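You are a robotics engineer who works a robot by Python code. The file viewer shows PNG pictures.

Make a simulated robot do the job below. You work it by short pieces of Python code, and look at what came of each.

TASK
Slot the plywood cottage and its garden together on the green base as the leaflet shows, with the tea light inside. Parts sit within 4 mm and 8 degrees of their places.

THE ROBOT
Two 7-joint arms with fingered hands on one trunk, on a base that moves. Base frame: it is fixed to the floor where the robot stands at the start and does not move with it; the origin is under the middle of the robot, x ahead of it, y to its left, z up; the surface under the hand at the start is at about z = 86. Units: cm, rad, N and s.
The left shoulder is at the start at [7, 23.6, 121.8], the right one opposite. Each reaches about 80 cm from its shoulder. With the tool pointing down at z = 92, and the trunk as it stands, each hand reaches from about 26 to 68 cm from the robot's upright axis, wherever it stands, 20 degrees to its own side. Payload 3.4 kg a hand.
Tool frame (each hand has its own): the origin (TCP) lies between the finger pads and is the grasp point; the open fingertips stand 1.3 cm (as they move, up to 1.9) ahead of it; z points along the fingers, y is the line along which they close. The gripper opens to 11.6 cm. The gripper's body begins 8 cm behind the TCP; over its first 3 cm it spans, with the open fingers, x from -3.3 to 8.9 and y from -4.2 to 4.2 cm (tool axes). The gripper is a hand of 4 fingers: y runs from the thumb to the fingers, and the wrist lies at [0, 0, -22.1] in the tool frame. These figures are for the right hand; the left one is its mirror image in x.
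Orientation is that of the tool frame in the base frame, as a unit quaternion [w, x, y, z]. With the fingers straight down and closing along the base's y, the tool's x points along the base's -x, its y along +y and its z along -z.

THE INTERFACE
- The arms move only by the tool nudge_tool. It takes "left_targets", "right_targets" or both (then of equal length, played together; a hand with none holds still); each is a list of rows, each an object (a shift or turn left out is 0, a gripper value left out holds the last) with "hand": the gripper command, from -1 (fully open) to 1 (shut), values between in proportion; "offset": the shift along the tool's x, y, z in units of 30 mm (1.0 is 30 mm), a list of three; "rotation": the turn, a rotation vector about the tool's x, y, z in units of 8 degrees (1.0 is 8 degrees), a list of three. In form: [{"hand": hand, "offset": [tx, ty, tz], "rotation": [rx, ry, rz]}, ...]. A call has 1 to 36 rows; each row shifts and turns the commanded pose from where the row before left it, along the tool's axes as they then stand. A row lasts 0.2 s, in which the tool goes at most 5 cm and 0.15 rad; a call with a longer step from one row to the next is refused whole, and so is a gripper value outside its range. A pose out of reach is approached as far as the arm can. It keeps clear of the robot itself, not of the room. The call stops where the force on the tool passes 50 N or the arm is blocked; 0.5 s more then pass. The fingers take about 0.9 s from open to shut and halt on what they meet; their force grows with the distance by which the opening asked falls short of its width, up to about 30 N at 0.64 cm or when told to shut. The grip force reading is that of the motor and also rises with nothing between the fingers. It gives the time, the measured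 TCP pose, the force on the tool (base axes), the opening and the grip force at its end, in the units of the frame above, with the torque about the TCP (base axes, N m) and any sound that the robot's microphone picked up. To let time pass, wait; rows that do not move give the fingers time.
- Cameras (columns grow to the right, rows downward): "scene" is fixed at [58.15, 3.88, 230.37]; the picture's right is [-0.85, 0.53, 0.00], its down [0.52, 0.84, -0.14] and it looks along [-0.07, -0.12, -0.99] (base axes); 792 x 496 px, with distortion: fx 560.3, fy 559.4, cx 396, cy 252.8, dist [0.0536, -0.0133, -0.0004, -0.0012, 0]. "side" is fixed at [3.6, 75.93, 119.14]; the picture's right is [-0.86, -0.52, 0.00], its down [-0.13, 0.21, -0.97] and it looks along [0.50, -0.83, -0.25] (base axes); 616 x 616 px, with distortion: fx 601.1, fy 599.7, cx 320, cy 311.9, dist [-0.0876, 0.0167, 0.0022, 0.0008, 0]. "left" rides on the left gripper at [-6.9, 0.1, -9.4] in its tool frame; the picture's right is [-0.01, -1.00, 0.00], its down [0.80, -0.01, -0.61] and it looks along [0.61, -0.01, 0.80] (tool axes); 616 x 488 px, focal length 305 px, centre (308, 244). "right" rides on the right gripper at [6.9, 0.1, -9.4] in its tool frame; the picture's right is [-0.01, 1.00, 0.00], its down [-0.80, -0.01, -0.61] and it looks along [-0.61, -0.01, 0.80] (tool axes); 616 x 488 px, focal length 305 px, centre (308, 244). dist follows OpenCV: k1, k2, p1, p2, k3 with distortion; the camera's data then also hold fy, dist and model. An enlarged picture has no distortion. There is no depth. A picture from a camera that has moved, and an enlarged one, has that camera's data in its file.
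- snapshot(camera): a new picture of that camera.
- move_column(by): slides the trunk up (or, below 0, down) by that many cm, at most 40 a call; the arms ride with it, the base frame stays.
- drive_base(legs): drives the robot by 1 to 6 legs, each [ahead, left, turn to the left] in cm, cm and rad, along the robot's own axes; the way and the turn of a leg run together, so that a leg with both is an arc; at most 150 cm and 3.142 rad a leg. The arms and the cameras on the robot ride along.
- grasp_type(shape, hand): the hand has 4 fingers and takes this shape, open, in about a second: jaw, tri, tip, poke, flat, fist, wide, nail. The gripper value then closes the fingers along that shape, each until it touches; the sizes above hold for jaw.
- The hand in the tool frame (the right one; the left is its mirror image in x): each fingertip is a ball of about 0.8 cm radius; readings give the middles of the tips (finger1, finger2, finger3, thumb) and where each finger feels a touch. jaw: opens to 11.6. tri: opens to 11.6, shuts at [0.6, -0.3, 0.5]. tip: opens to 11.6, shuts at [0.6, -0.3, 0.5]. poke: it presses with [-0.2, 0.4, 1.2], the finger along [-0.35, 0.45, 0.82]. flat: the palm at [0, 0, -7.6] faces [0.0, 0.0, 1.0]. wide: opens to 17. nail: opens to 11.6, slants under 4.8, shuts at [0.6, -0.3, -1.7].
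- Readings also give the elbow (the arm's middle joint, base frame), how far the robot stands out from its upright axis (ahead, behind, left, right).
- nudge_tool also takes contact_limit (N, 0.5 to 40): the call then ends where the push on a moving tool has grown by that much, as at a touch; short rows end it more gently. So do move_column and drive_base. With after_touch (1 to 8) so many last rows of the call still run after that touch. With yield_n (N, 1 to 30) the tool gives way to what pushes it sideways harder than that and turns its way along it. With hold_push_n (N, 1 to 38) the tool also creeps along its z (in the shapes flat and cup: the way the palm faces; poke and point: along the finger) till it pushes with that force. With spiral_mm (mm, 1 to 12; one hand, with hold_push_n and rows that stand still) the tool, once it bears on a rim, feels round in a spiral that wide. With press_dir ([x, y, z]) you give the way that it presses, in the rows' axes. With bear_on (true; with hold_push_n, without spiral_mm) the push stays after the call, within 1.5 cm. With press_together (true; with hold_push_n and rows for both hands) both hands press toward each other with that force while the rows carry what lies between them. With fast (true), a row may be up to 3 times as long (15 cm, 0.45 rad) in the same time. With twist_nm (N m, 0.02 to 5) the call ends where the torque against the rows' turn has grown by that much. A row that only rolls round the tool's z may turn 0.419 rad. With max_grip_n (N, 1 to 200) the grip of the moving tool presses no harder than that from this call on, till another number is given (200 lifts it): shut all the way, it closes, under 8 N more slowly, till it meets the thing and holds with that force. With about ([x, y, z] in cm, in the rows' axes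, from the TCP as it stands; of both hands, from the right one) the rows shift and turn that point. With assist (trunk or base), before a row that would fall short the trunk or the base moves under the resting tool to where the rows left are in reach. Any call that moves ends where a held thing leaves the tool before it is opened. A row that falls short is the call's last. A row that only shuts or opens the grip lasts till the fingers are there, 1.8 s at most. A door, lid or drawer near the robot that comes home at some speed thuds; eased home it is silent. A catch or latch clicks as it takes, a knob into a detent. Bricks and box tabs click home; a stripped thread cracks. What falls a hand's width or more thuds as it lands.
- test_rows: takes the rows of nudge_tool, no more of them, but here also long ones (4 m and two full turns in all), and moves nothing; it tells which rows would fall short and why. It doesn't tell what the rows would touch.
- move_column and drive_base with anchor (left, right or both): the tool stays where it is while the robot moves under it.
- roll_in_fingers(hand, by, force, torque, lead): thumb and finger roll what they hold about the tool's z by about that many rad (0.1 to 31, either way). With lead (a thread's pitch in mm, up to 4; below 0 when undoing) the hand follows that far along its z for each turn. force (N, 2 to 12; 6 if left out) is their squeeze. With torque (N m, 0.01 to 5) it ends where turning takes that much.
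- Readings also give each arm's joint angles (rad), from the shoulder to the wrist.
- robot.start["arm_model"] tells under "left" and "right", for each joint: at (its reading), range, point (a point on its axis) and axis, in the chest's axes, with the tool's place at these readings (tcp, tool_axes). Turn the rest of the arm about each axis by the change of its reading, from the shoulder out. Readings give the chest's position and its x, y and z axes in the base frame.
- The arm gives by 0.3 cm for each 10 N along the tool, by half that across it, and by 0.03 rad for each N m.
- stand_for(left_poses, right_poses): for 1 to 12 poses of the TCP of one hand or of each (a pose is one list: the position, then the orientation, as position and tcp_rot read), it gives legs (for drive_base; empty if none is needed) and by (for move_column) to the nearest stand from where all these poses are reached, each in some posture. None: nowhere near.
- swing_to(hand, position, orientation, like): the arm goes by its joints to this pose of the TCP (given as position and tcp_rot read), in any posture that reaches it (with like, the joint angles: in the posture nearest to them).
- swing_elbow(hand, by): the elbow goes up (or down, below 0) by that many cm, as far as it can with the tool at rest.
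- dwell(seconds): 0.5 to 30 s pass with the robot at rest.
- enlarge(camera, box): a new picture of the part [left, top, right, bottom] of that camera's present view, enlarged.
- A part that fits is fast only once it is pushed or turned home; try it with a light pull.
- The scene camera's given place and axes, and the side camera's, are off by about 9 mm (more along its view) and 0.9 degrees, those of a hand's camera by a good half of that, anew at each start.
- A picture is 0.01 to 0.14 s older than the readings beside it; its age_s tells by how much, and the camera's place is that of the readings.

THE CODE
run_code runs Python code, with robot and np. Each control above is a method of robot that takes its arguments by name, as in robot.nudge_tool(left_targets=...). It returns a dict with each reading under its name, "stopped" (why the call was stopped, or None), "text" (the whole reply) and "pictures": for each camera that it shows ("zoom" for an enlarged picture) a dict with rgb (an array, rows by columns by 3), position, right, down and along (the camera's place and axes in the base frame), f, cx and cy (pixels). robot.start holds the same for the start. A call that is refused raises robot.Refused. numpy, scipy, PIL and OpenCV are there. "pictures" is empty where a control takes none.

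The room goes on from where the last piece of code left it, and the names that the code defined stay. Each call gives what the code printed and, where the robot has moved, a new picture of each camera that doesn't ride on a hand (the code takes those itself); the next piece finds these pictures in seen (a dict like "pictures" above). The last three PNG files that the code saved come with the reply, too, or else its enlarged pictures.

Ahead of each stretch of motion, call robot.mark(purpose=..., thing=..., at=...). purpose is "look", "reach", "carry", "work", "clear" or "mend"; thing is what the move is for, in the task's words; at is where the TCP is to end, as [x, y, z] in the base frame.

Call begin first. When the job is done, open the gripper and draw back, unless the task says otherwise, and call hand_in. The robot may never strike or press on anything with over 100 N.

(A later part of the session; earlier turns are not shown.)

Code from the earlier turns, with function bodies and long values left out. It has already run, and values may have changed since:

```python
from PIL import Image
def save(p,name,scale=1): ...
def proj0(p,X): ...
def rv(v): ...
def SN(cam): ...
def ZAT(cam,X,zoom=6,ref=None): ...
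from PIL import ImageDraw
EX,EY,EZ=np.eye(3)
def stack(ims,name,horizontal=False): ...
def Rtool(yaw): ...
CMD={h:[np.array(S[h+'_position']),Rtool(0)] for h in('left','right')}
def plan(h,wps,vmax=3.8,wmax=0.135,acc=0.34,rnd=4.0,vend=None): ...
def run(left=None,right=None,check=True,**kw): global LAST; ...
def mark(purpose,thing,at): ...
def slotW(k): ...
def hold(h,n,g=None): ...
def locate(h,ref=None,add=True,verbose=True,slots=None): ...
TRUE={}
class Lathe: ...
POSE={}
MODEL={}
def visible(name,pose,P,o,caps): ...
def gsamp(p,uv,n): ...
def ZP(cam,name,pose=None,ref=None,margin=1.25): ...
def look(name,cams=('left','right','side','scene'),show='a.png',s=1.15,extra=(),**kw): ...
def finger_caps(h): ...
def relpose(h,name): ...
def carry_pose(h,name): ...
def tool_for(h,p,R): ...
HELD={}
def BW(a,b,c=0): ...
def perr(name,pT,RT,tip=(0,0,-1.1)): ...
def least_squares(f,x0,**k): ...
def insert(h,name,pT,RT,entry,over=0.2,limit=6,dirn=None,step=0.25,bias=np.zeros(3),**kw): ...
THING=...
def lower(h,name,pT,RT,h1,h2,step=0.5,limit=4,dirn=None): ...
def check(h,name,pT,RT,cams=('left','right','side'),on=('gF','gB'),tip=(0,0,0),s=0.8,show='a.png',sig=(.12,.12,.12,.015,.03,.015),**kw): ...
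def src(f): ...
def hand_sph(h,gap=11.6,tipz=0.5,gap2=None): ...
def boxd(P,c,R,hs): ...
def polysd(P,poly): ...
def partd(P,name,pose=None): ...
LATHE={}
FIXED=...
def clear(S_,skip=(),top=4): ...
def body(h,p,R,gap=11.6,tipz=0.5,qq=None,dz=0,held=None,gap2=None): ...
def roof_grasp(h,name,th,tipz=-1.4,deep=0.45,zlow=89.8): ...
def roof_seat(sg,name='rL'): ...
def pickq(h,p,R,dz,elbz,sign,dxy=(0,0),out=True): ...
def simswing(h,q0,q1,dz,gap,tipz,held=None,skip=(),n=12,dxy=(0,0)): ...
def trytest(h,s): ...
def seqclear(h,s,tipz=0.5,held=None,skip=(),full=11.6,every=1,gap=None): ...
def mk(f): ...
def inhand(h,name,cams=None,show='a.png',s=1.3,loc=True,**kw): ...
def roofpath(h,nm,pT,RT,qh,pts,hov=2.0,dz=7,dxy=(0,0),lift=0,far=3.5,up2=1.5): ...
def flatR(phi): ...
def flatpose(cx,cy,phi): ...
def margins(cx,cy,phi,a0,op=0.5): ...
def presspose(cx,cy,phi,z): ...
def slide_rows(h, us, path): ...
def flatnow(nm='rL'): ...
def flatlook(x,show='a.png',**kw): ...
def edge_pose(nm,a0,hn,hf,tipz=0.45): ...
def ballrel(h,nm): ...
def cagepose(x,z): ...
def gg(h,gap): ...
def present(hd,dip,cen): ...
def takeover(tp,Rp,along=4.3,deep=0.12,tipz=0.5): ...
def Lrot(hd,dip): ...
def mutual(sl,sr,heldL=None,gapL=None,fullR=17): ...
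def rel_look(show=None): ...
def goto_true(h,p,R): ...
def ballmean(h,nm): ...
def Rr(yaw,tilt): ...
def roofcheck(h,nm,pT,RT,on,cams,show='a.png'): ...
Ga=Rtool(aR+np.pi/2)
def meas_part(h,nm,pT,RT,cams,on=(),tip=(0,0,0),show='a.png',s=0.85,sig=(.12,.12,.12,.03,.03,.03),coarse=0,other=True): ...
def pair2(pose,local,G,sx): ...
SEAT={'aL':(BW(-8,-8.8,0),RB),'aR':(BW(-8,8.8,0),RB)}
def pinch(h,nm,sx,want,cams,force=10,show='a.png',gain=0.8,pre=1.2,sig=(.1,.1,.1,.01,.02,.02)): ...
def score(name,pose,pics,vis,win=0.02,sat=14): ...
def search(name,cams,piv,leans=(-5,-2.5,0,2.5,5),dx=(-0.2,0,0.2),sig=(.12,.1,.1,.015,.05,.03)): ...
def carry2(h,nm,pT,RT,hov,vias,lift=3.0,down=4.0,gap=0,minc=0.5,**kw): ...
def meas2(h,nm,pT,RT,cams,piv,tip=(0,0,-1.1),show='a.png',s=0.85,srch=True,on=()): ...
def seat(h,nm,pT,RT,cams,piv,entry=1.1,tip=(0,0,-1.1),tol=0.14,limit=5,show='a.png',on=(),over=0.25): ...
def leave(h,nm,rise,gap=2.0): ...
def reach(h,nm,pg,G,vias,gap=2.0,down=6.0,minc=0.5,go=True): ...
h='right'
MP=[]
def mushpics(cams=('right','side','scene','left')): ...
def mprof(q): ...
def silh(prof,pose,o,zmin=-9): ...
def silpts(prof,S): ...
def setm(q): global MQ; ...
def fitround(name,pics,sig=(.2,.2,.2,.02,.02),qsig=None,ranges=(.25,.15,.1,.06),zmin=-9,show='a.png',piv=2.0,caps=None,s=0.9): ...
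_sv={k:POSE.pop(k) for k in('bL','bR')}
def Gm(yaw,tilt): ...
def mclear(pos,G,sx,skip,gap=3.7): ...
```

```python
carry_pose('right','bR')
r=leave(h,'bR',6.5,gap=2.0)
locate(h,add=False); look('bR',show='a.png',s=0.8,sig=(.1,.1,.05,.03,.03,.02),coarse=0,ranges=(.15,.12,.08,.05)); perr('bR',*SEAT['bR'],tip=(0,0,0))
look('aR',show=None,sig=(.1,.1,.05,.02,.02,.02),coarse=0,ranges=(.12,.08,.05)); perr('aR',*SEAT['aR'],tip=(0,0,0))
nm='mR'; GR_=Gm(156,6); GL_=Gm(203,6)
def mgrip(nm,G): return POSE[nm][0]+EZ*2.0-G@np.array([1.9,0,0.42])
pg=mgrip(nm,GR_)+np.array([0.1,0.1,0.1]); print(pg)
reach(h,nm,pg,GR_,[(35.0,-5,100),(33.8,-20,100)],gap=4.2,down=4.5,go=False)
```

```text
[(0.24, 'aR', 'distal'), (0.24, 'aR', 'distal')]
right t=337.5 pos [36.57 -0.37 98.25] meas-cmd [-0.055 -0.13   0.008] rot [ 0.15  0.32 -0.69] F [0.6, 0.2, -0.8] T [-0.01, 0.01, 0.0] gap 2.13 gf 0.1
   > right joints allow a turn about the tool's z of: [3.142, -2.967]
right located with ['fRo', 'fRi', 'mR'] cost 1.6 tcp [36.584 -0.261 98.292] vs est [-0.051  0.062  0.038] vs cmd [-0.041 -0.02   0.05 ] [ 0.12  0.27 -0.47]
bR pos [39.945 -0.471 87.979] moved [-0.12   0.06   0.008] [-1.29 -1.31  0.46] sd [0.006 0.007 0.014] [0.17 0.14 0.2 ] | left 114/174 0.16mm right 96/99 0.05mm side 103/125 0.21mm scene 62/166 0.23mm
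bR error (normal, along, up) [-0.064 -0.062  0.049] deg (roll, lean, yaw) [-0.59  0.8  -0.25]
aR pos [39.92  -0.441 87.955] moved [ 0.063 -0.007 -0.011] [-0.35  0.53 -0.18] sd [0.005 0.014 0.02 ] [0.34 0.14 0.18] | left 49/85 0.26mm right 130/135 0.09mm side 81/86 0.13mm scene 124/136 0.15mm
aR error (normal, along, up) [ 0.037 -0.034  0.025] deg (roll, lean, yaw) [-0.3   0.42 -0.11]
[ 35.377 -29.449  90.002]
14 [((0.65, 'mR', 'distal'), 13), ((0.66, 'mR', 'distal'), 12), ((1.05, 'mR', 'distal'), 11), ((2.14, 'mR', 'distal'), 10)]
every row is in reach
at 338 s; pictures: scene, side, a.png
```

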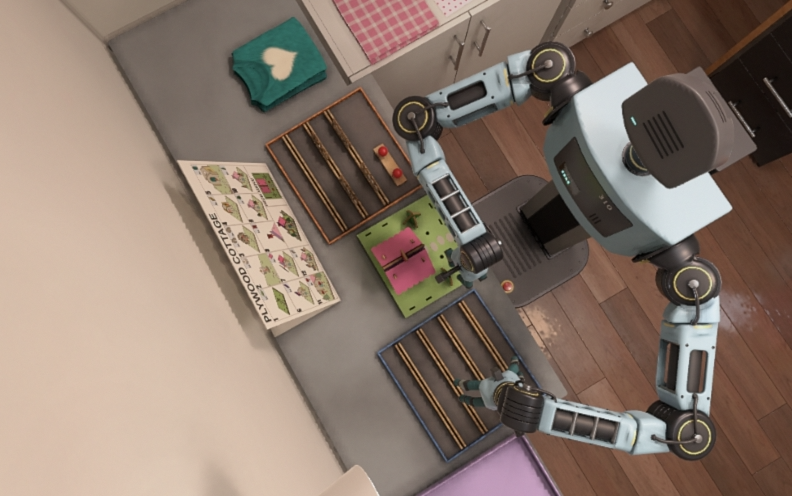

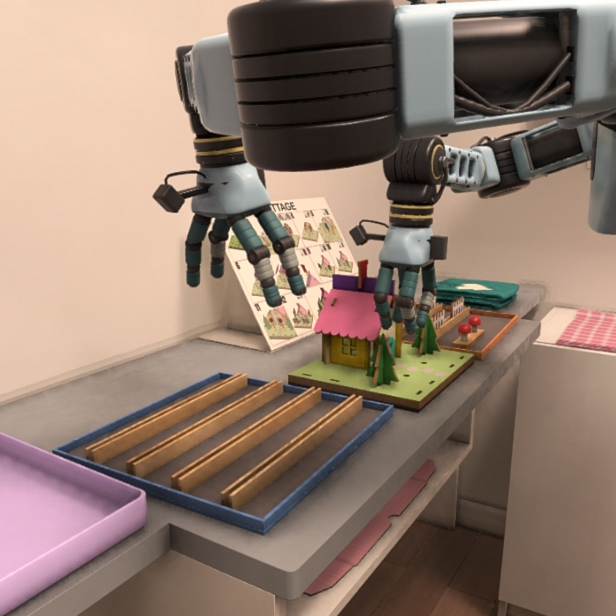

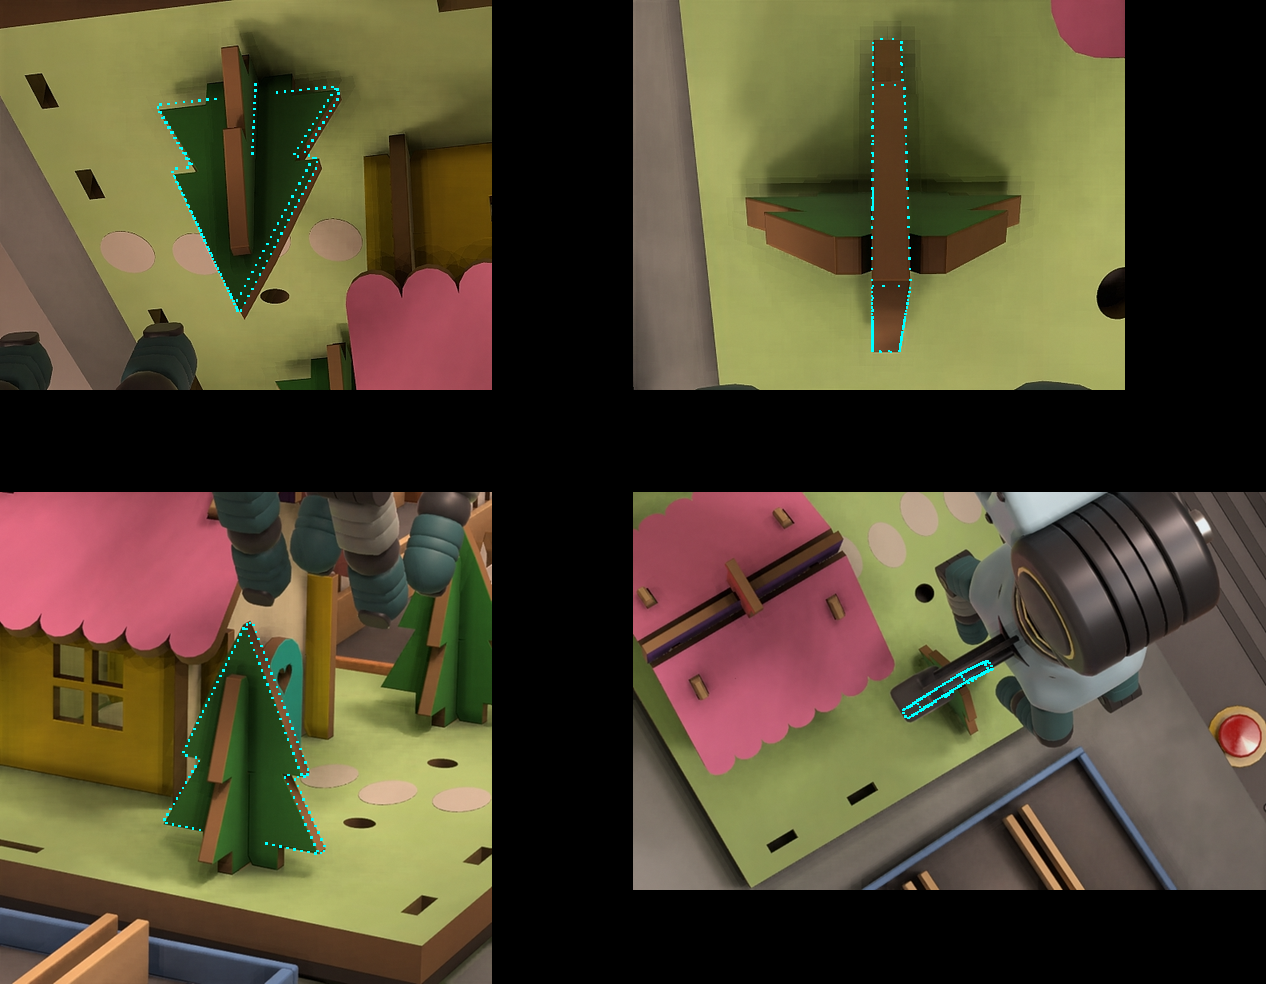

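```python
r=reach(h,nm,pg,GR_,[(35.0,-5,99.5),(33.8,-20,99.5)],gap=4.2,down=4.5)
def mlook(nm,cams=('right','side'),**kw):
    pics=[p for p in (ZP(c_,nm,margin=1.8) for c_ in cams) if p is not None]; return fitround(nm,pics,**kw)
locate(h,add=False); mlook(nm,sig=(.15,.15,.05,.004,.004),zmin=-0.0005); ballrel(h,nm)
save(SN('right'),'b.png',1.5)
```

```text
14 [((0.65, 'mR', 'distal'), 13), ((0.66, 'mR', 'distal'), 12), ((1.04, 'mR', 'distal'), 11), ((2.11, 'mR', 'distal'), 10)]
every row is in reach
right t=341.2 pos [ 35.1  -29.72  89.87] meas-cmd [-0.277 -0.271 -0.132] rot [ 0.43  0.4  -0.14] F [-0.2, 0.2, -0.5] T [-0.03, 0.01, -0.01] gap 4.14 gf 0.1
   > right joints allow a turn about the tool's z of: [3.142, -2.793]
right located with [] cost 0.0 tcp [ 35.158 -29.611  89.888] vs est [0. 0. 0.] vs cmd [-0.219 -0.162 -0.115] [ 0.42  0.39 -0.13]
mR [ 37.036 -30.335  87.666] axis [0.06 0.12] moved [-0.005  0.003 -0.017] sd [0.007 0.007 0.013] [0.22 0.22] | right 71/71 0.06mm side 31/31 0.21mm
balls in panel frame [[-1.23, -2.79, 1.87], [-4.79, -1.21, 1.52], [-2.42, 4.08, 1.55], [1.05, 2.59, 1.92]]
at 341 s; pictures: scene, side, a.png, b.png
```

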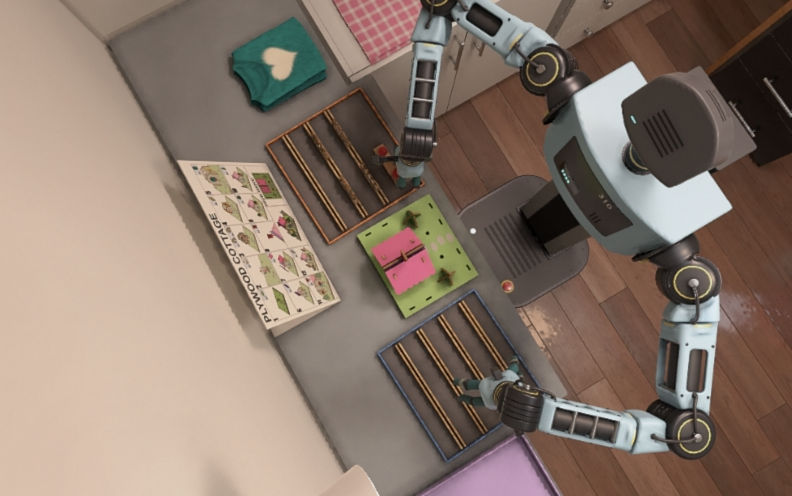

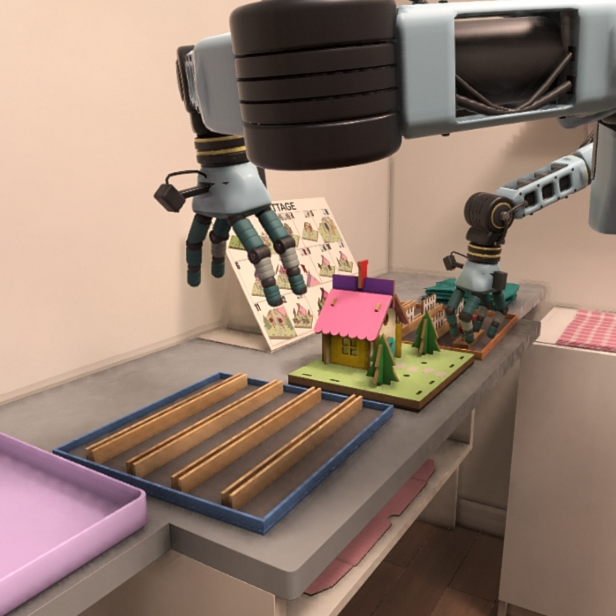

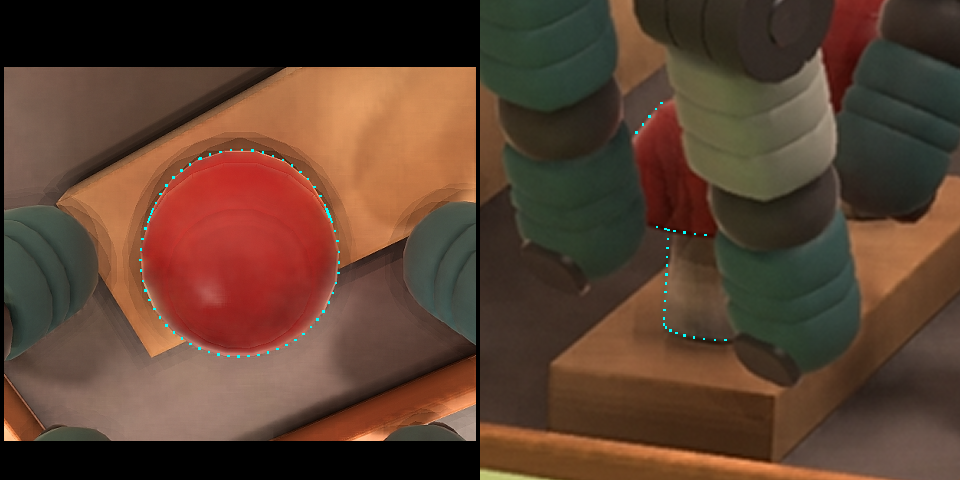

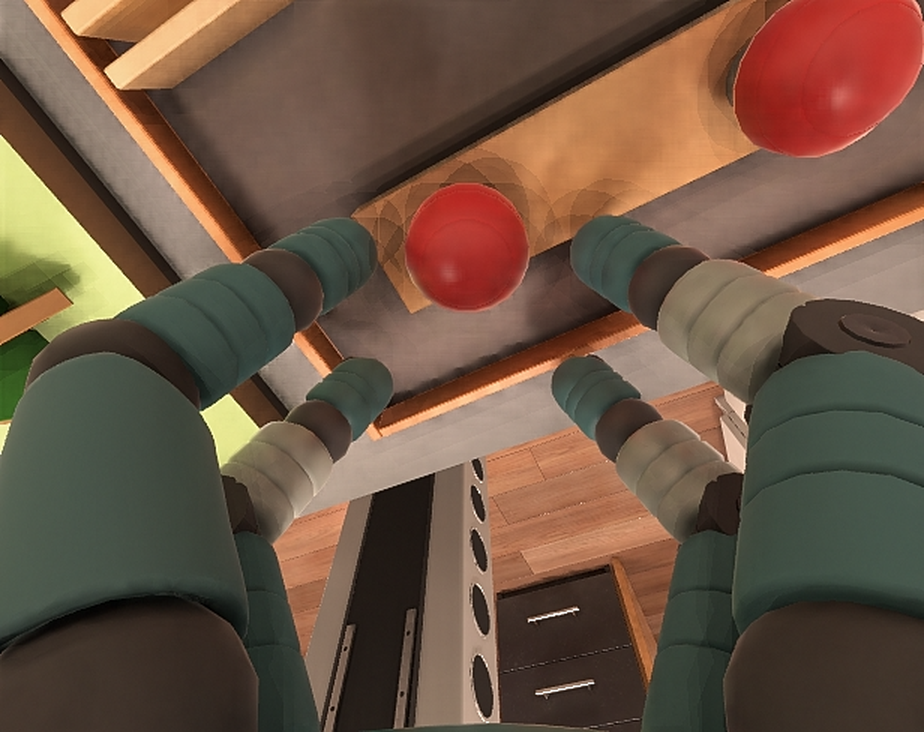

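```python
def mpinch(nm,force=7):
    t,T=TRUE[h]; e=t+T@np.array([1.9,0,0.42])-POSE[nm][0]-EZ*2.0; print('grip point error',e.round(2))
    c,C=CMD[h]; c2=c-e*0.9; mark('reach',THING[nm],c2)
    r=run(**{h:[(c2,C,gg(h,3.4)),(c2,C,1.0)]},max_grip_n=force)
    for _ in range(2):
        if r[h+'_gripper_force']<0.7*force: r=run(**{h:hold(h,1,1.0)})
    print(r[h+'_fingertips']); locate(h,add=False,verbose=False); mlook(nm,sig=(.1,.1,.05,.03,.03),zmin=-0.0005,ranges=(.15,.1,.06)); HELD[h]=relpose(h,nm); ballrel(h,nm); return r
r=mpinch(nm); save(SN('right'),'b.png',1.5)
```

```text
grip point error [-0.11 -0.06 -0.02]
right t=342.8 pos [ 35.32 -29.6   89.83] meas-cmd [-0.161 -0.209 -0.186] rot [ 0.43  0.4  -0.14] F [0.1, 0.3, -0.2] T [0.02, 0.06, 0.0] gap 1.75 gf 0.1
   > right joints allow a turn about the tool's z of: [3.142, -2.793]
right t=343.7 pos [ 35.32 -29.6   89.83] meas-cmd [-0.161 -0.209 -0.186] rot [ 0.43  0.4  -0.14] F [0.4, 0.3, -0.8] T [-0.02, 0.0, 0.02] gap 1.48 gf 7.1
   > left_mean force: [-0.1, -0.03, -0.04]
   > right_mean force: [-0.18, 0.06, 0.25]
   > right_touch: [[1.89, 1.31, 0.35], -, -, [1.94, -1.23, 0.44]]
   > right joints allow a turn about the tool's z of: [3.142, -2.793]
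[[1.92, 1.8, 0.37], [-1.88, 0.53, 0.47], [-1.88, -0.56, 0.43], [1.81, -1.92, 0.49]]
mR [ 37.108 -30.393  87.682] axis [0.41 1.06] moved [ 0.084 -0.025  0.015] sd [0.007 0.008 0.01 ] [0.78 0.51] | right 53/53 0.06mm side 50/52 0.14mm
balls in panel frame [[-0.77, -1.61, 1.92], [-3.69, 1.1, 1.49], [-3.25, 2.09, 1.56], [0.66, 1.82, 1.88]]
at 344 s; pictures: scene, side, a.png, b.png
```

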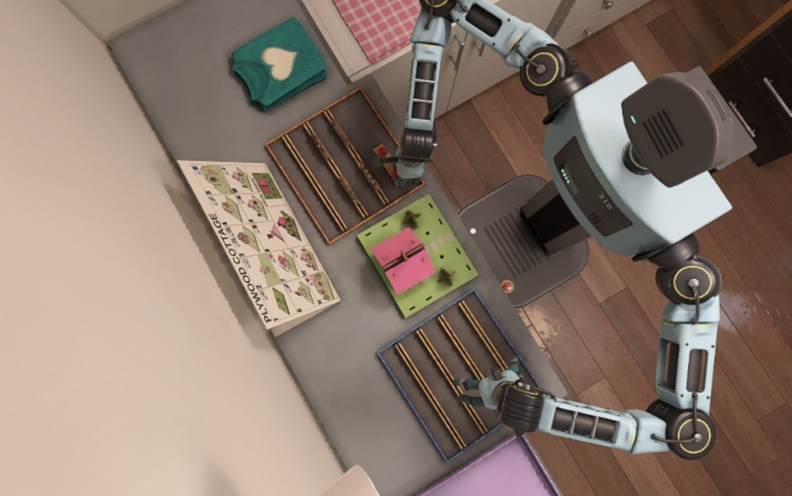

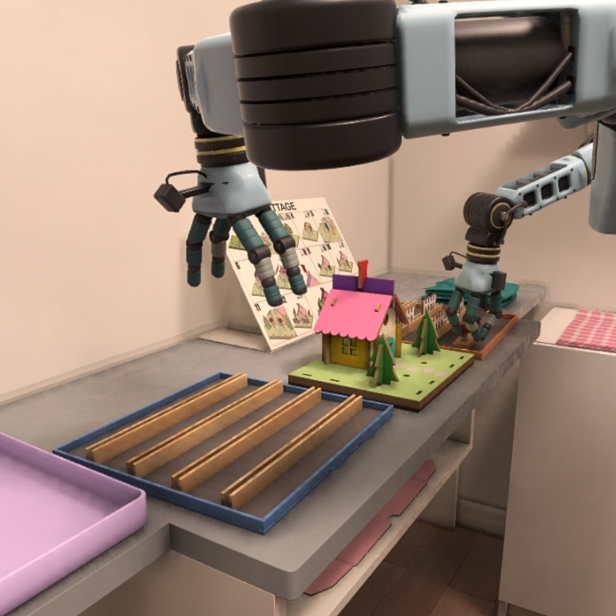

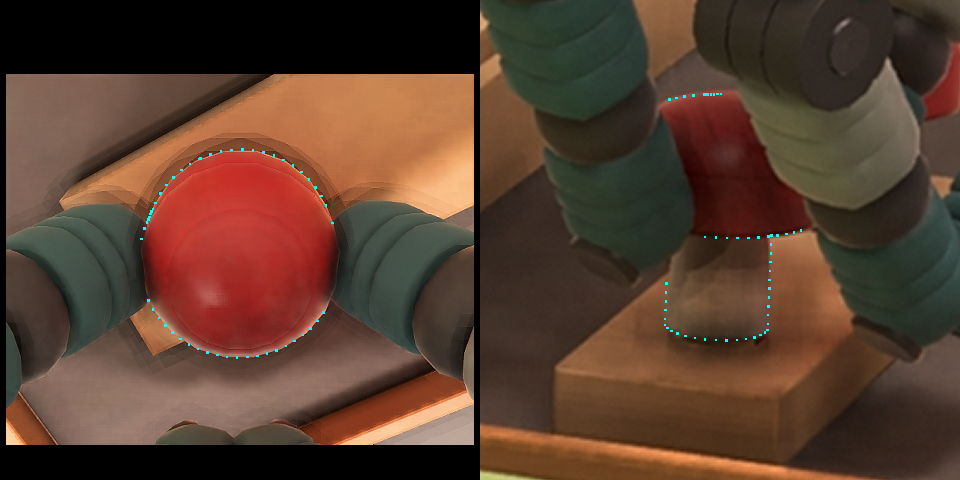

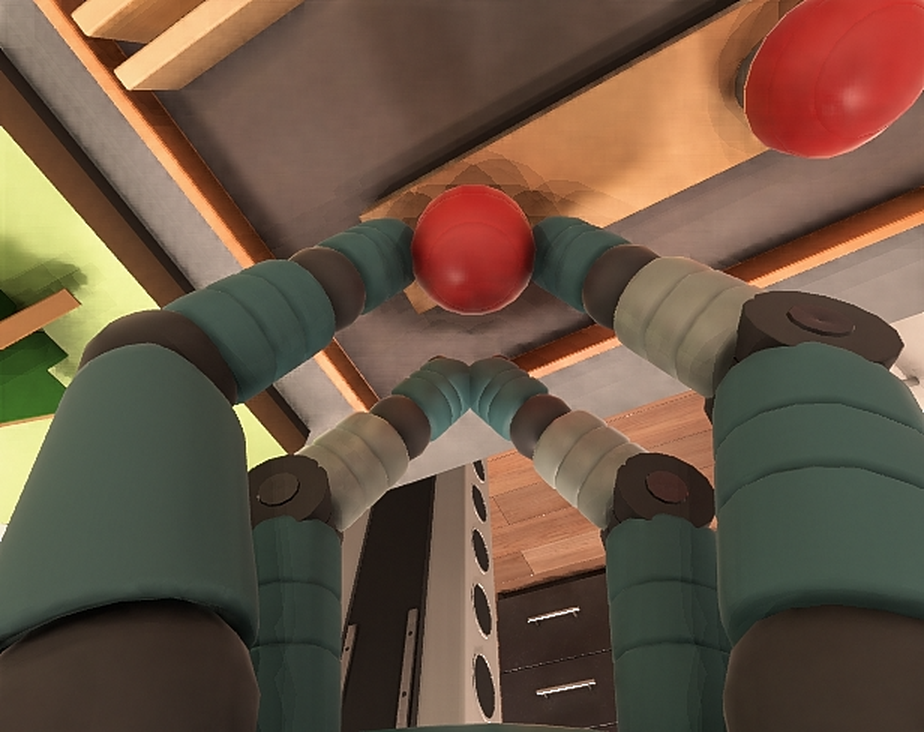

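```python
pT,RT=SEAT[nm]; tp,TT=tool_for(h,pT+EZ*2.2,RT); c,C=CMD[h]
w=[(c+EZ*4.5,C,None),(np.array([34.3,-23,96.5]),None,None),(np.array([34.5,-15,97]),TT,None),(tp+EZ*3.5,TT,None),(tp+EZ*0.25,TT,None),(tp,TT,None)]
s=plan(h,w,rnd=2.5,vmax=3.2); seqclear(h,s,0.42,held=nm,skip=(nm,),gap=2.2); t_=trytest(h,s); print(t_[:300])
cl=min(clear(body(h,p_,R_,2.2,0.42,held=nm,gap2=0),skip=(nm,'mush','trayR'))[0] for p_,R_,g in s); print(cl)
if 'every row' in t_ and cl[0]>0.7:
    mark('carry',THING[nm],tp); r=run(**{h:s}); old=HELD[h]
    locate(h,add=False); locate('left',add=False); carry_pose(h,nm); mlook(nm,cams=('right','side','left','scene'),sig=(.1,.1,.1,.04,.04),zmin=0.0,ranges=(.2,.15,.1,.06)); HELD[h]=relpose(h,nm); perr(nm,pT,RT,tip=(0,0,-1)); ballrel(h,nm)
    save(ZAT('side',POSE[nm][0]),'b.png',1.5); save(SN('right'),'c.png',1.5)
```

```text
0 [ 35.5 -29.4  90.6] [ 0.1  -0.04 -0.99] [(-0.27, 'mush', 'held'), (0.01, 'trayR', 'held')]
1 [ 35.5 -29.4  92.1] [ 0.1  -0.04 -0.99] [(1.33, 'mush', 'held'), (1.61, 'trayR', 'held')]
2 [ 35.3 -28.5  94.5] [ 0.1  -0.04 -0.99] [(3.72, 'mush', 'held'), (4.0, 'trayR', 'held')]
3 [ 34.8 -25.6  95.7] [ 0.1  -0.04 -0.99] [(4.64, 'bL', 'prox'), (4.96, 'mush', 'held')]
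4 [ 34.4 -22.6  96.4] [ 0.1  -0.03 -0.99] [(3.22, 'bL', 'distal'), (3.63, 'aL', 'distal')]
5 [ 34.4 -19.4  96.7] [ 0.1  -0.03 -1.  ] [(2.12, 'bL', 'distal'), (2.77, 'aL', 'distal')]
6 [ 34.5 -16.3  96.9] [ 0.1  -0.02 -1.  ] [(2.13, 'bL', 'held'), (2.7, 'aL', 'held')]
7 [ 35.4 -13.6  96.4] [ 0.1  -0.02 -1.  ] [(2.5, 'rR', 'prox'), (2.53, 'ridge', 'prox')]
8 [ 36.3 -12.1  95.1] [ 0.1  -0.02 -1.  ] [(1.55, 'rL', 'prox'), (1.57, 'ridge', 'prox')]
9 [ 36.4 -12.   93.6] [ 0.1  -0.02 -1.  ] [(1.5, 'ridge', 'prox'), (1.63, 'rL', 'prox')]
10 [ 36.4 -12.   92.6] [ 0.1  -0.02 -1.  ] [(1.52, 'base', 'held'), (1.6, 'ridge', 'prox')]
11 [ 36.4 -12.   92.3] [ 0.1  -0.02 -1.  ] [(1.2, 'base', 'held'), (1.69, 'ridge', 'prox')]
every row is in reach
right fingertips at the last pose, as now bent (base frame): [[37.3, -14.6, 91.9], [34.4, -11.8, 91.6], [34.8, -10.8, 91.7], [38.8, -11.2, 92.0]]
(1.2, 'base', 'held')
right t=346.6 pos [ 36.32 -12.07  92.27] meas-cmd [-0.035 -0.087 -0.009] rot [ 0.09  0.63 -0.04] F [0.7, 0.0, -0.1] T [-0.01, 0.05, 0.01] gap 1.49 gf 7.4
   > right_touch: [[1.88, 1.33, 0.42], -, -, [1.85, -1.24, 0.41]]
   > right joints allow a turn about the tool's z of: [3.316, -3.491]
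right located with ['fLi'] cost 0.7 tcp [ 36.259 -11.987  92.273] vs est [-0.08   0.014  0.05 ] vs cmd [-0.095 -0.004 -0.006] [ 0.13  0.59 -0.06]
left located with ['fRi', 'fLi', 'fLo', 'sLb', 'sLf'] cost 0.5 tcp [ 46.066  24.029 106.877] vs est [ 0.018  0.05  -0.042] vs cmd [ 0.066  0.029 -0.123] [-0.    0.11  0.02]
mR [ 38.08  -12.795  90.105] axis [-0.33 -0.27] moved [0.001 0.006 0.001] sd [0.006 0.009 0.008] [0.58 0.4 ] | right 53/53 0.09mm side 47/47 0.13mm left 43/43 0.09mm scene 26/29 0.33mm
mR error (normal, along, up) [-0.079  0.014  2.175] deg (roll, lean, yaw) [ 0.27 -0.33 -0.06]
balls in panel frame [[-0.77, -1.62, 1.94], [-3.7, 1.09, 1.55], [-3.25, 2.09, 1.6], [0.66, 1.82, 1.86]]
at 347 s; pictures: scene, side, a.png, b.png, c.png
```

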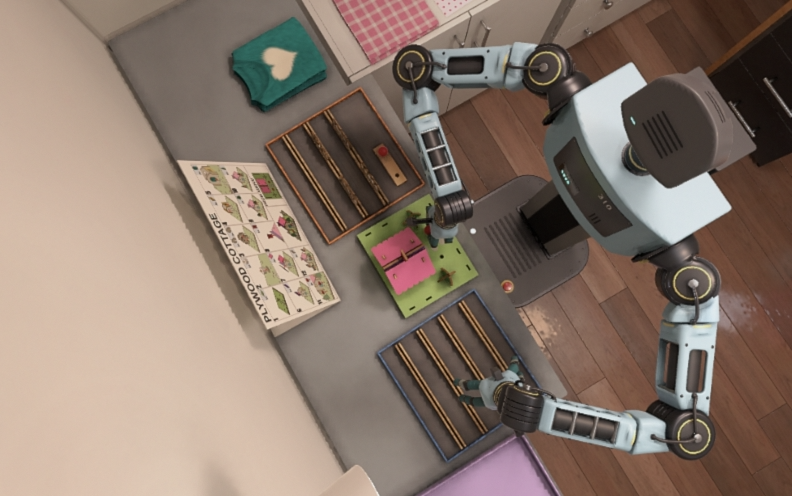

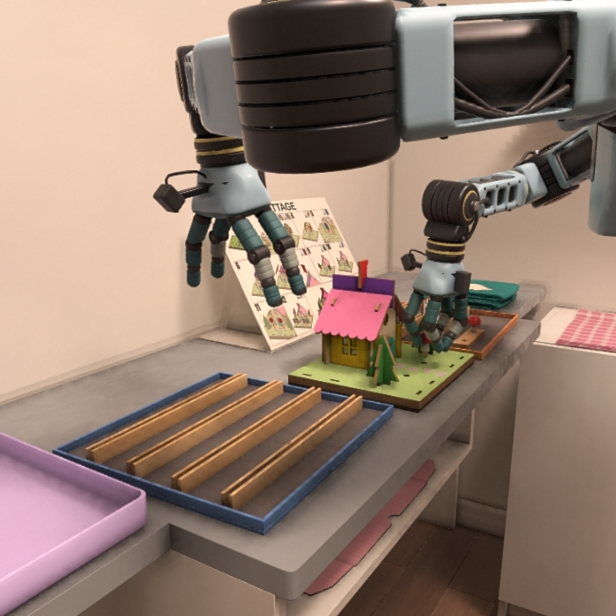

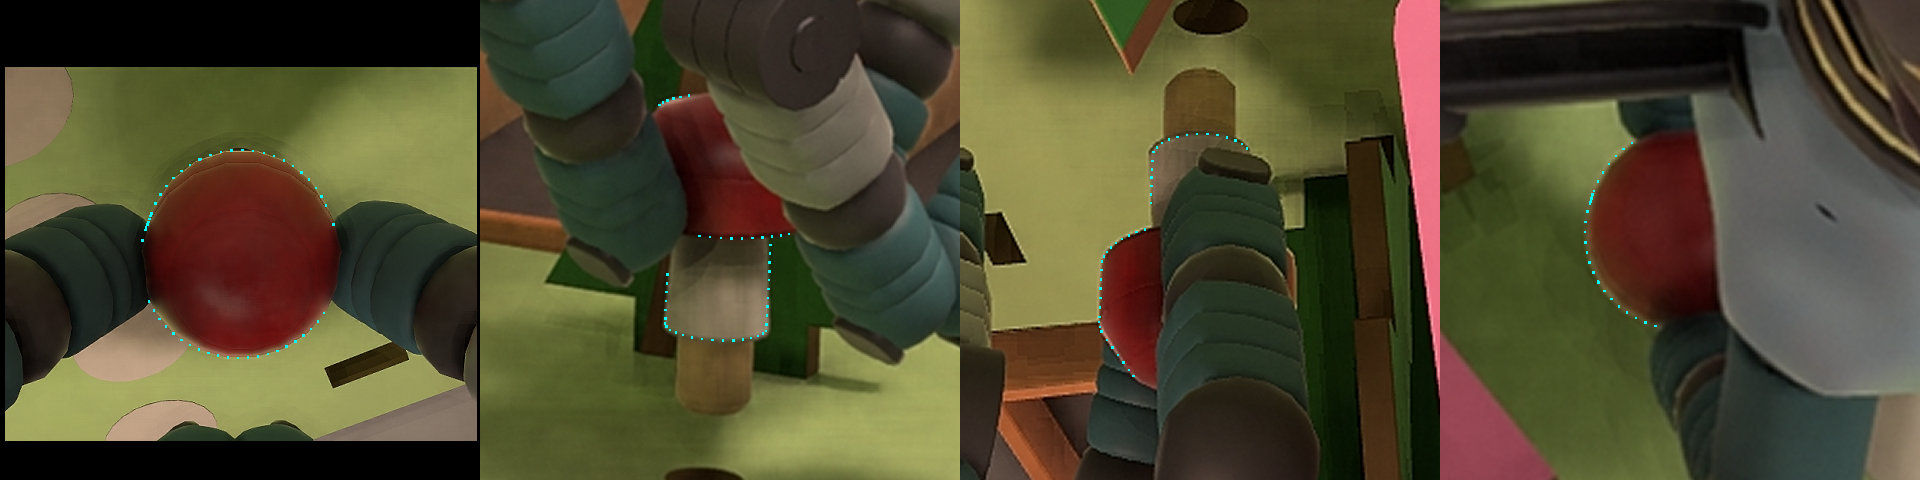

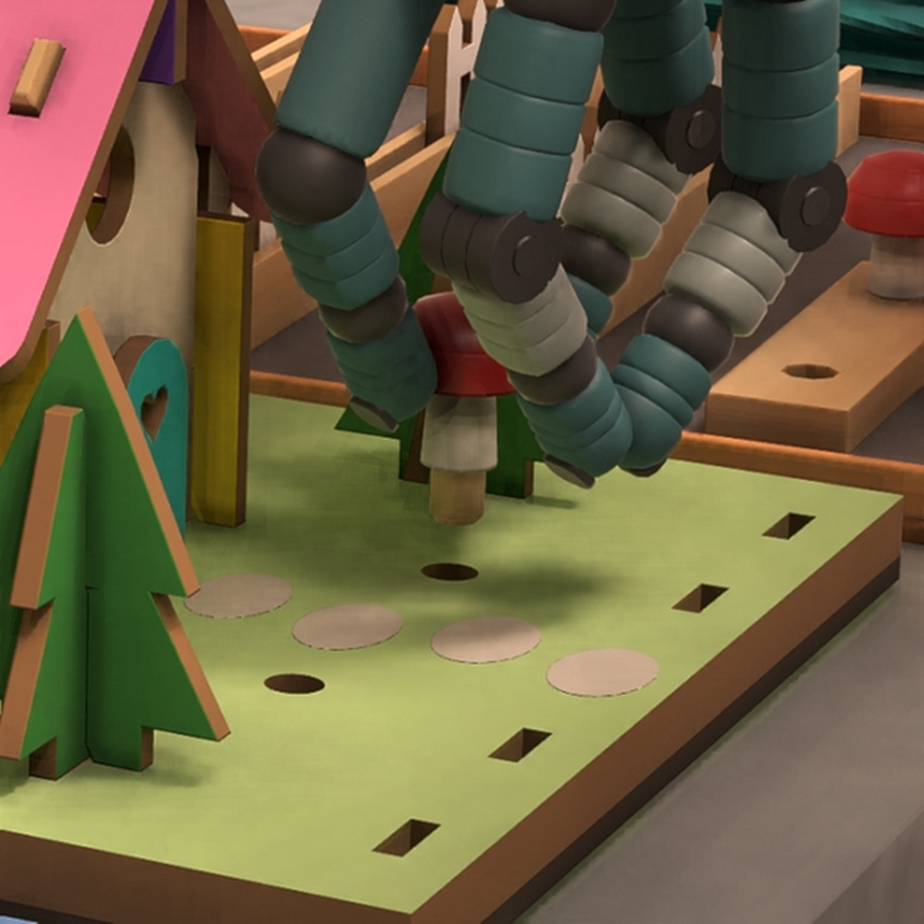

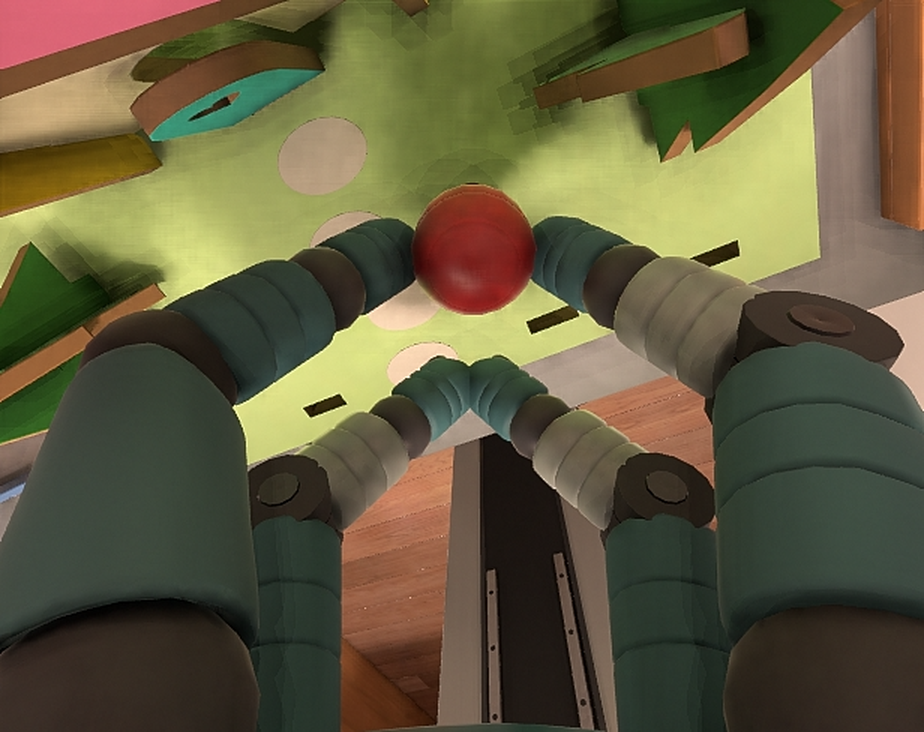

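```python
mlook(nm,cams=('right','side','left'),sig=(.05,.05,.05,.02,.02),qsig=[.005]*7+[.05,.15],ranges=(.2,.15,.1,.06),show=None); HELD[h]=relpose(h,nm); perr(nm,pT,RT,tip=(0,0,-1.1))
def upright(nm):
    R=POSE[nm][1]; a=np.cross(R[:,2],EZ); return rv(a)@R
def mseat(nm):
    pT=SEAT[nm][0]; RT=upright(nm)
    r=lower(h,nm,pT,RT,1.6,1.35,step=0.25,limit=3)
    locate(h,add=False,verbose=False); carry_pose(h,nm); mlook(nm,cams=('right','side','left'),sig=(.1,.1,.1,.03,.03),ranges=(.15,.1,.06),show=None); HELD[h]=relpose(h,nm); e,a=perr(nm,pT,np.eye(3),tip=(0,0,-1.1))
    if r['stopped'] or np.hypot(*e[:2])>0.25: return r
    r=insert(h,nm,pT,upright(nm),1.3,over=0.25,limit=4,step=0.22)
    locate(h,add=False,verbose=False); carry_pose(h,nm); mlook(nm,cams=('right','side','left'),sig=(.1,.1,.1,.03,.03),ranges=(.15,.1,.06),zmin=0); HELD[h]=relpose(h,nm); perr(nm,pT,np.eye(3),tip=(0,0,0)); return r
r=mseat(nm); save(ZAT('side',POSE[nm][0]),'b.png',1.5)
```

```text
shape [ 1.293  1.599  2.39   0.891  2.971  3.22   0.67   0.5   -1.117] [0.004 0.005 0.005 0.005 0.005 0.005 0.005 0.011 0.02 ]
mR [ 38.063 -12.765  90.092] axis [ 0.14 -1.26] moved [-0.001 -0.005 -0.013] sd [0.006 0.008 0.01 ] [0.52 0.25] | right 57/57 0.06mm side 71/71 0.14mm left 67/67 0.12mm
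mR error (normal, along, up) [-0.105  0.063  2.162] deg (roll, lean, yaw) [ 1.26  0.14 -0.06]
right t=347.8 pos [ 36.36 -11.98  91.48] meas-cmd [-0.091 -0.006  0.035] rot [0.44 0.38 0.03] F [-0.3, -0.4, -0.4] T [0.03, 0.0, 0.01] gap 1.49 gf 7.1
   > right_touch: [[1.93, 1.31, 0.38], -, -, [1.9, -1.28, 0.4]]
   > right joints allow a turn about the tool's z of: [3.316, -3.491]
mR [ 38.23 -12.75  89.33] axis [-0.47 -0.66] moved [ 0.018 -0.01   0.055] sd [0.007 0.008 0.01 ] [0.53 0.28] | right 60/60 0.08mm side 66/66 0.12mm left 39/58 0.23mm
mR error (normal, along, up) [0.074 0.067 1.401] deg (roll, lean, yaw) [ 0.66 -0.47  0.07]
right t=350.6 pos [ 36.25 -11.94  90.06] meas-cmd [-0.154  0.064  0.26 ] rot [ 0.25  0.33 -0.02] F [0.4, 0.4, 2.9] T [-0.04, -0.03, 0.0] gap 1.49 gf 7.0
STOPPED: stopped in row 10 (right hand): the force on the tool changed by as much as was asked; the commanded pose now lies on the row's line, as far along as the tool got
   > right_touch: [[1.93, 1.29, 0.37], -, -, [1.84, -1.29, 0.37]]
   > right joints allow a turn about the tool's z of: [3.316, -3.491]
   > stopped in row 10 (right hand): the force on the tool changed by as much as was asked; the commanded pose now lies on the row's line, as far along as the tool got
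mR [ 38.131 -12.793  88.014] axis [-1.18  2.17] moved [-0.003 -0.012  0.014] sd [0.007 0.008 0.008] [0.67 0.46] | right 45/45 0.05mm side 41/41 0.09mm left 24/45 0.20mm
mR error (normal, along, up) [-0.034  0.011  0.084] deg (roll, lean, yaw) [-2.17 -1.18  0.01]
at 351 s; pictures: scene, side, a.png, b.png
```

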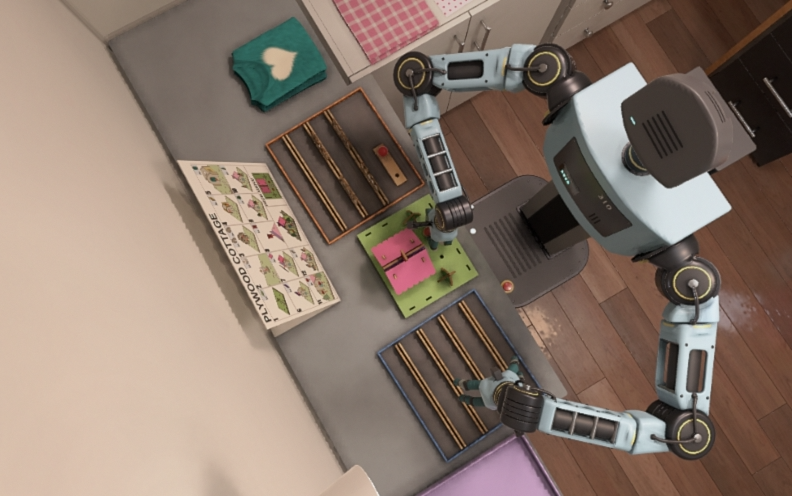

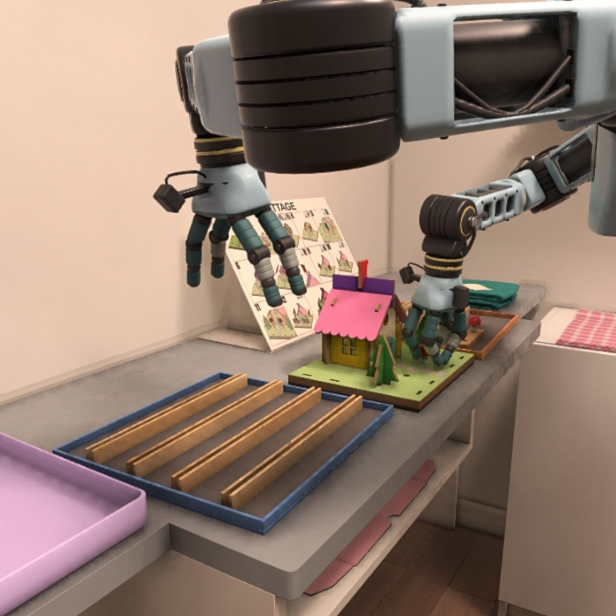

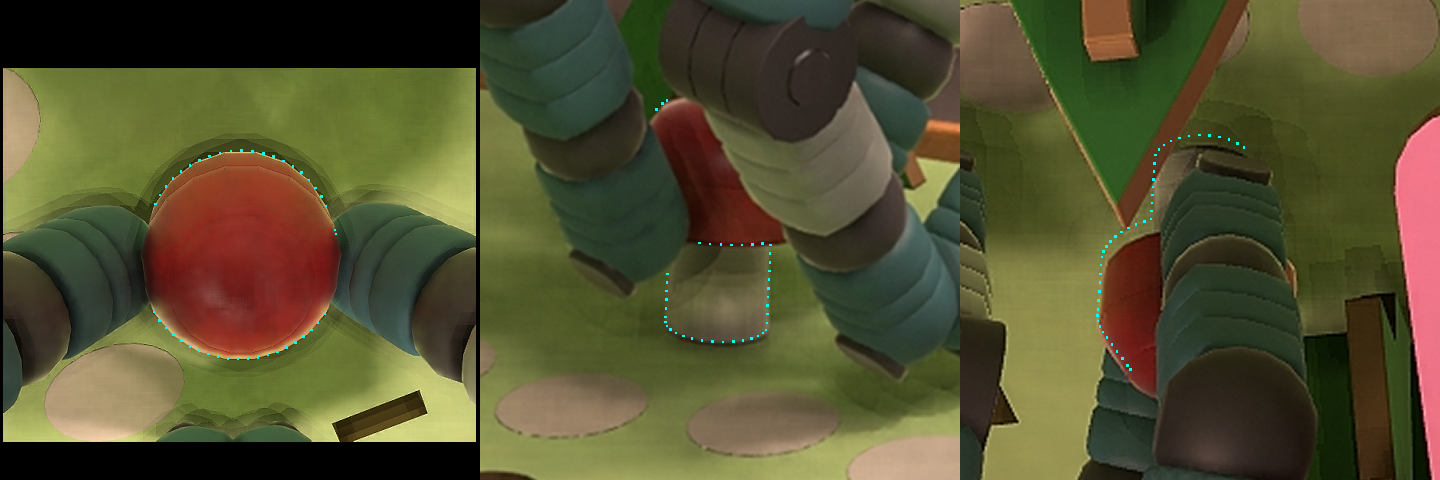

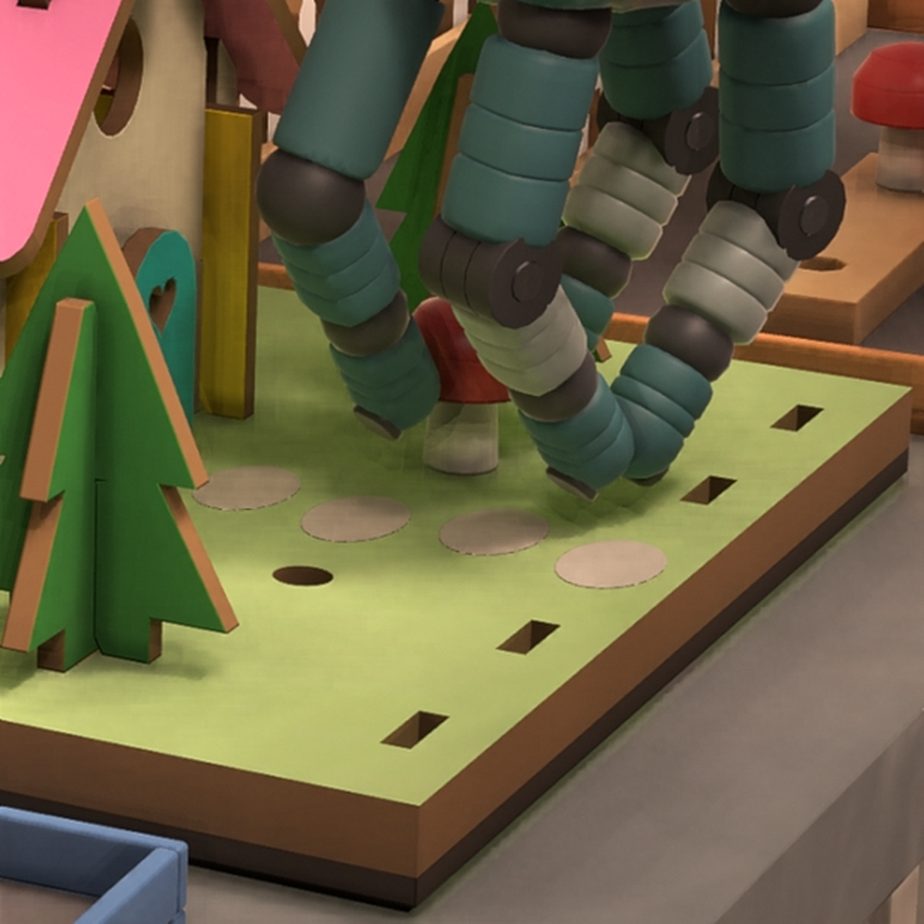

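```python
r=leave(h,nm,4.5,gap=3.7)
locate(h,add=False); locate('left',add=False); mlook(nm,cams=('right','side','left'),sig=(.1,.1,.1,.04,.04),ranges=(.15,.1,.06),zmin=0); perr(nm,SEAT[nm][0],np.eye(3),tip=(0,0,0))
nm='mL'; pg=mgrip(nm,GL_)+np.array([0.15,0.12,0.1]); print(pg)
reach(h,nm,pg,GL_,[(33.5,-15,96.5),(33.8,-27,96.5)],gap=4.2,down=4.5,go=False)
```

```text
[(0.51, 'mR', 'distal'), (0.52, 'mR', 'distal')]
right t=353.4 pos [ 36.3  -12.19  94.55] meas-cmd [ 0.034 -0.32   0.007] rot [ 0.29  0.55 -0.03] F [0.2, 0.6, 0.0] T [0.0, 0.01, -0.03] gap 3.65 gf 0.0
   > right joints allow a turn about the tool's z of: [3.142, -3.316]
right located with [] cost 0.0 tcp [ 36.293 -11.997  94.538] vs est [0. 0. 0.] vs cmd [ 0.027 -0.127 -0.005] [ 0.3   0.55 -0.08]
left located with ['fRi', 'fLi', 'fLo', 'sLb', 'sLf'] cost 0.5 tcp [ 46.067  24.022 106.876] vs est [ 0.02   0.047 -0.043] vs cmd [ 0.067  0.022 -0.124] [-0.01  0.11  0.02]
mR [ 38.14  -12.792  87.993] axis [1.14 1.35] moved [ 0.089 -0.028 -0.02 ] sd [0.007 0.009 0.009] [0.62 0.44] | right 71/71 0.19mm side 104/108 0.16mm left 104/105 0.16mm
mR error (normal, along, up) [-0.025  0.012  0.063] deg (roll, lean, yaw) [-1.35  1.14  0.04]
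[ 35.68  -37.938  90.011]
13 [((0.74, 'mL', 'distal'), 11), ((0.74, 'mL', 'distal'), 12), ((1.11, 'mL', 'distal'), 10), ((1.78, 'rL', 'prox'), 0)]
every row is in reach
at 353 s; pictures: scene, side, a.png
```

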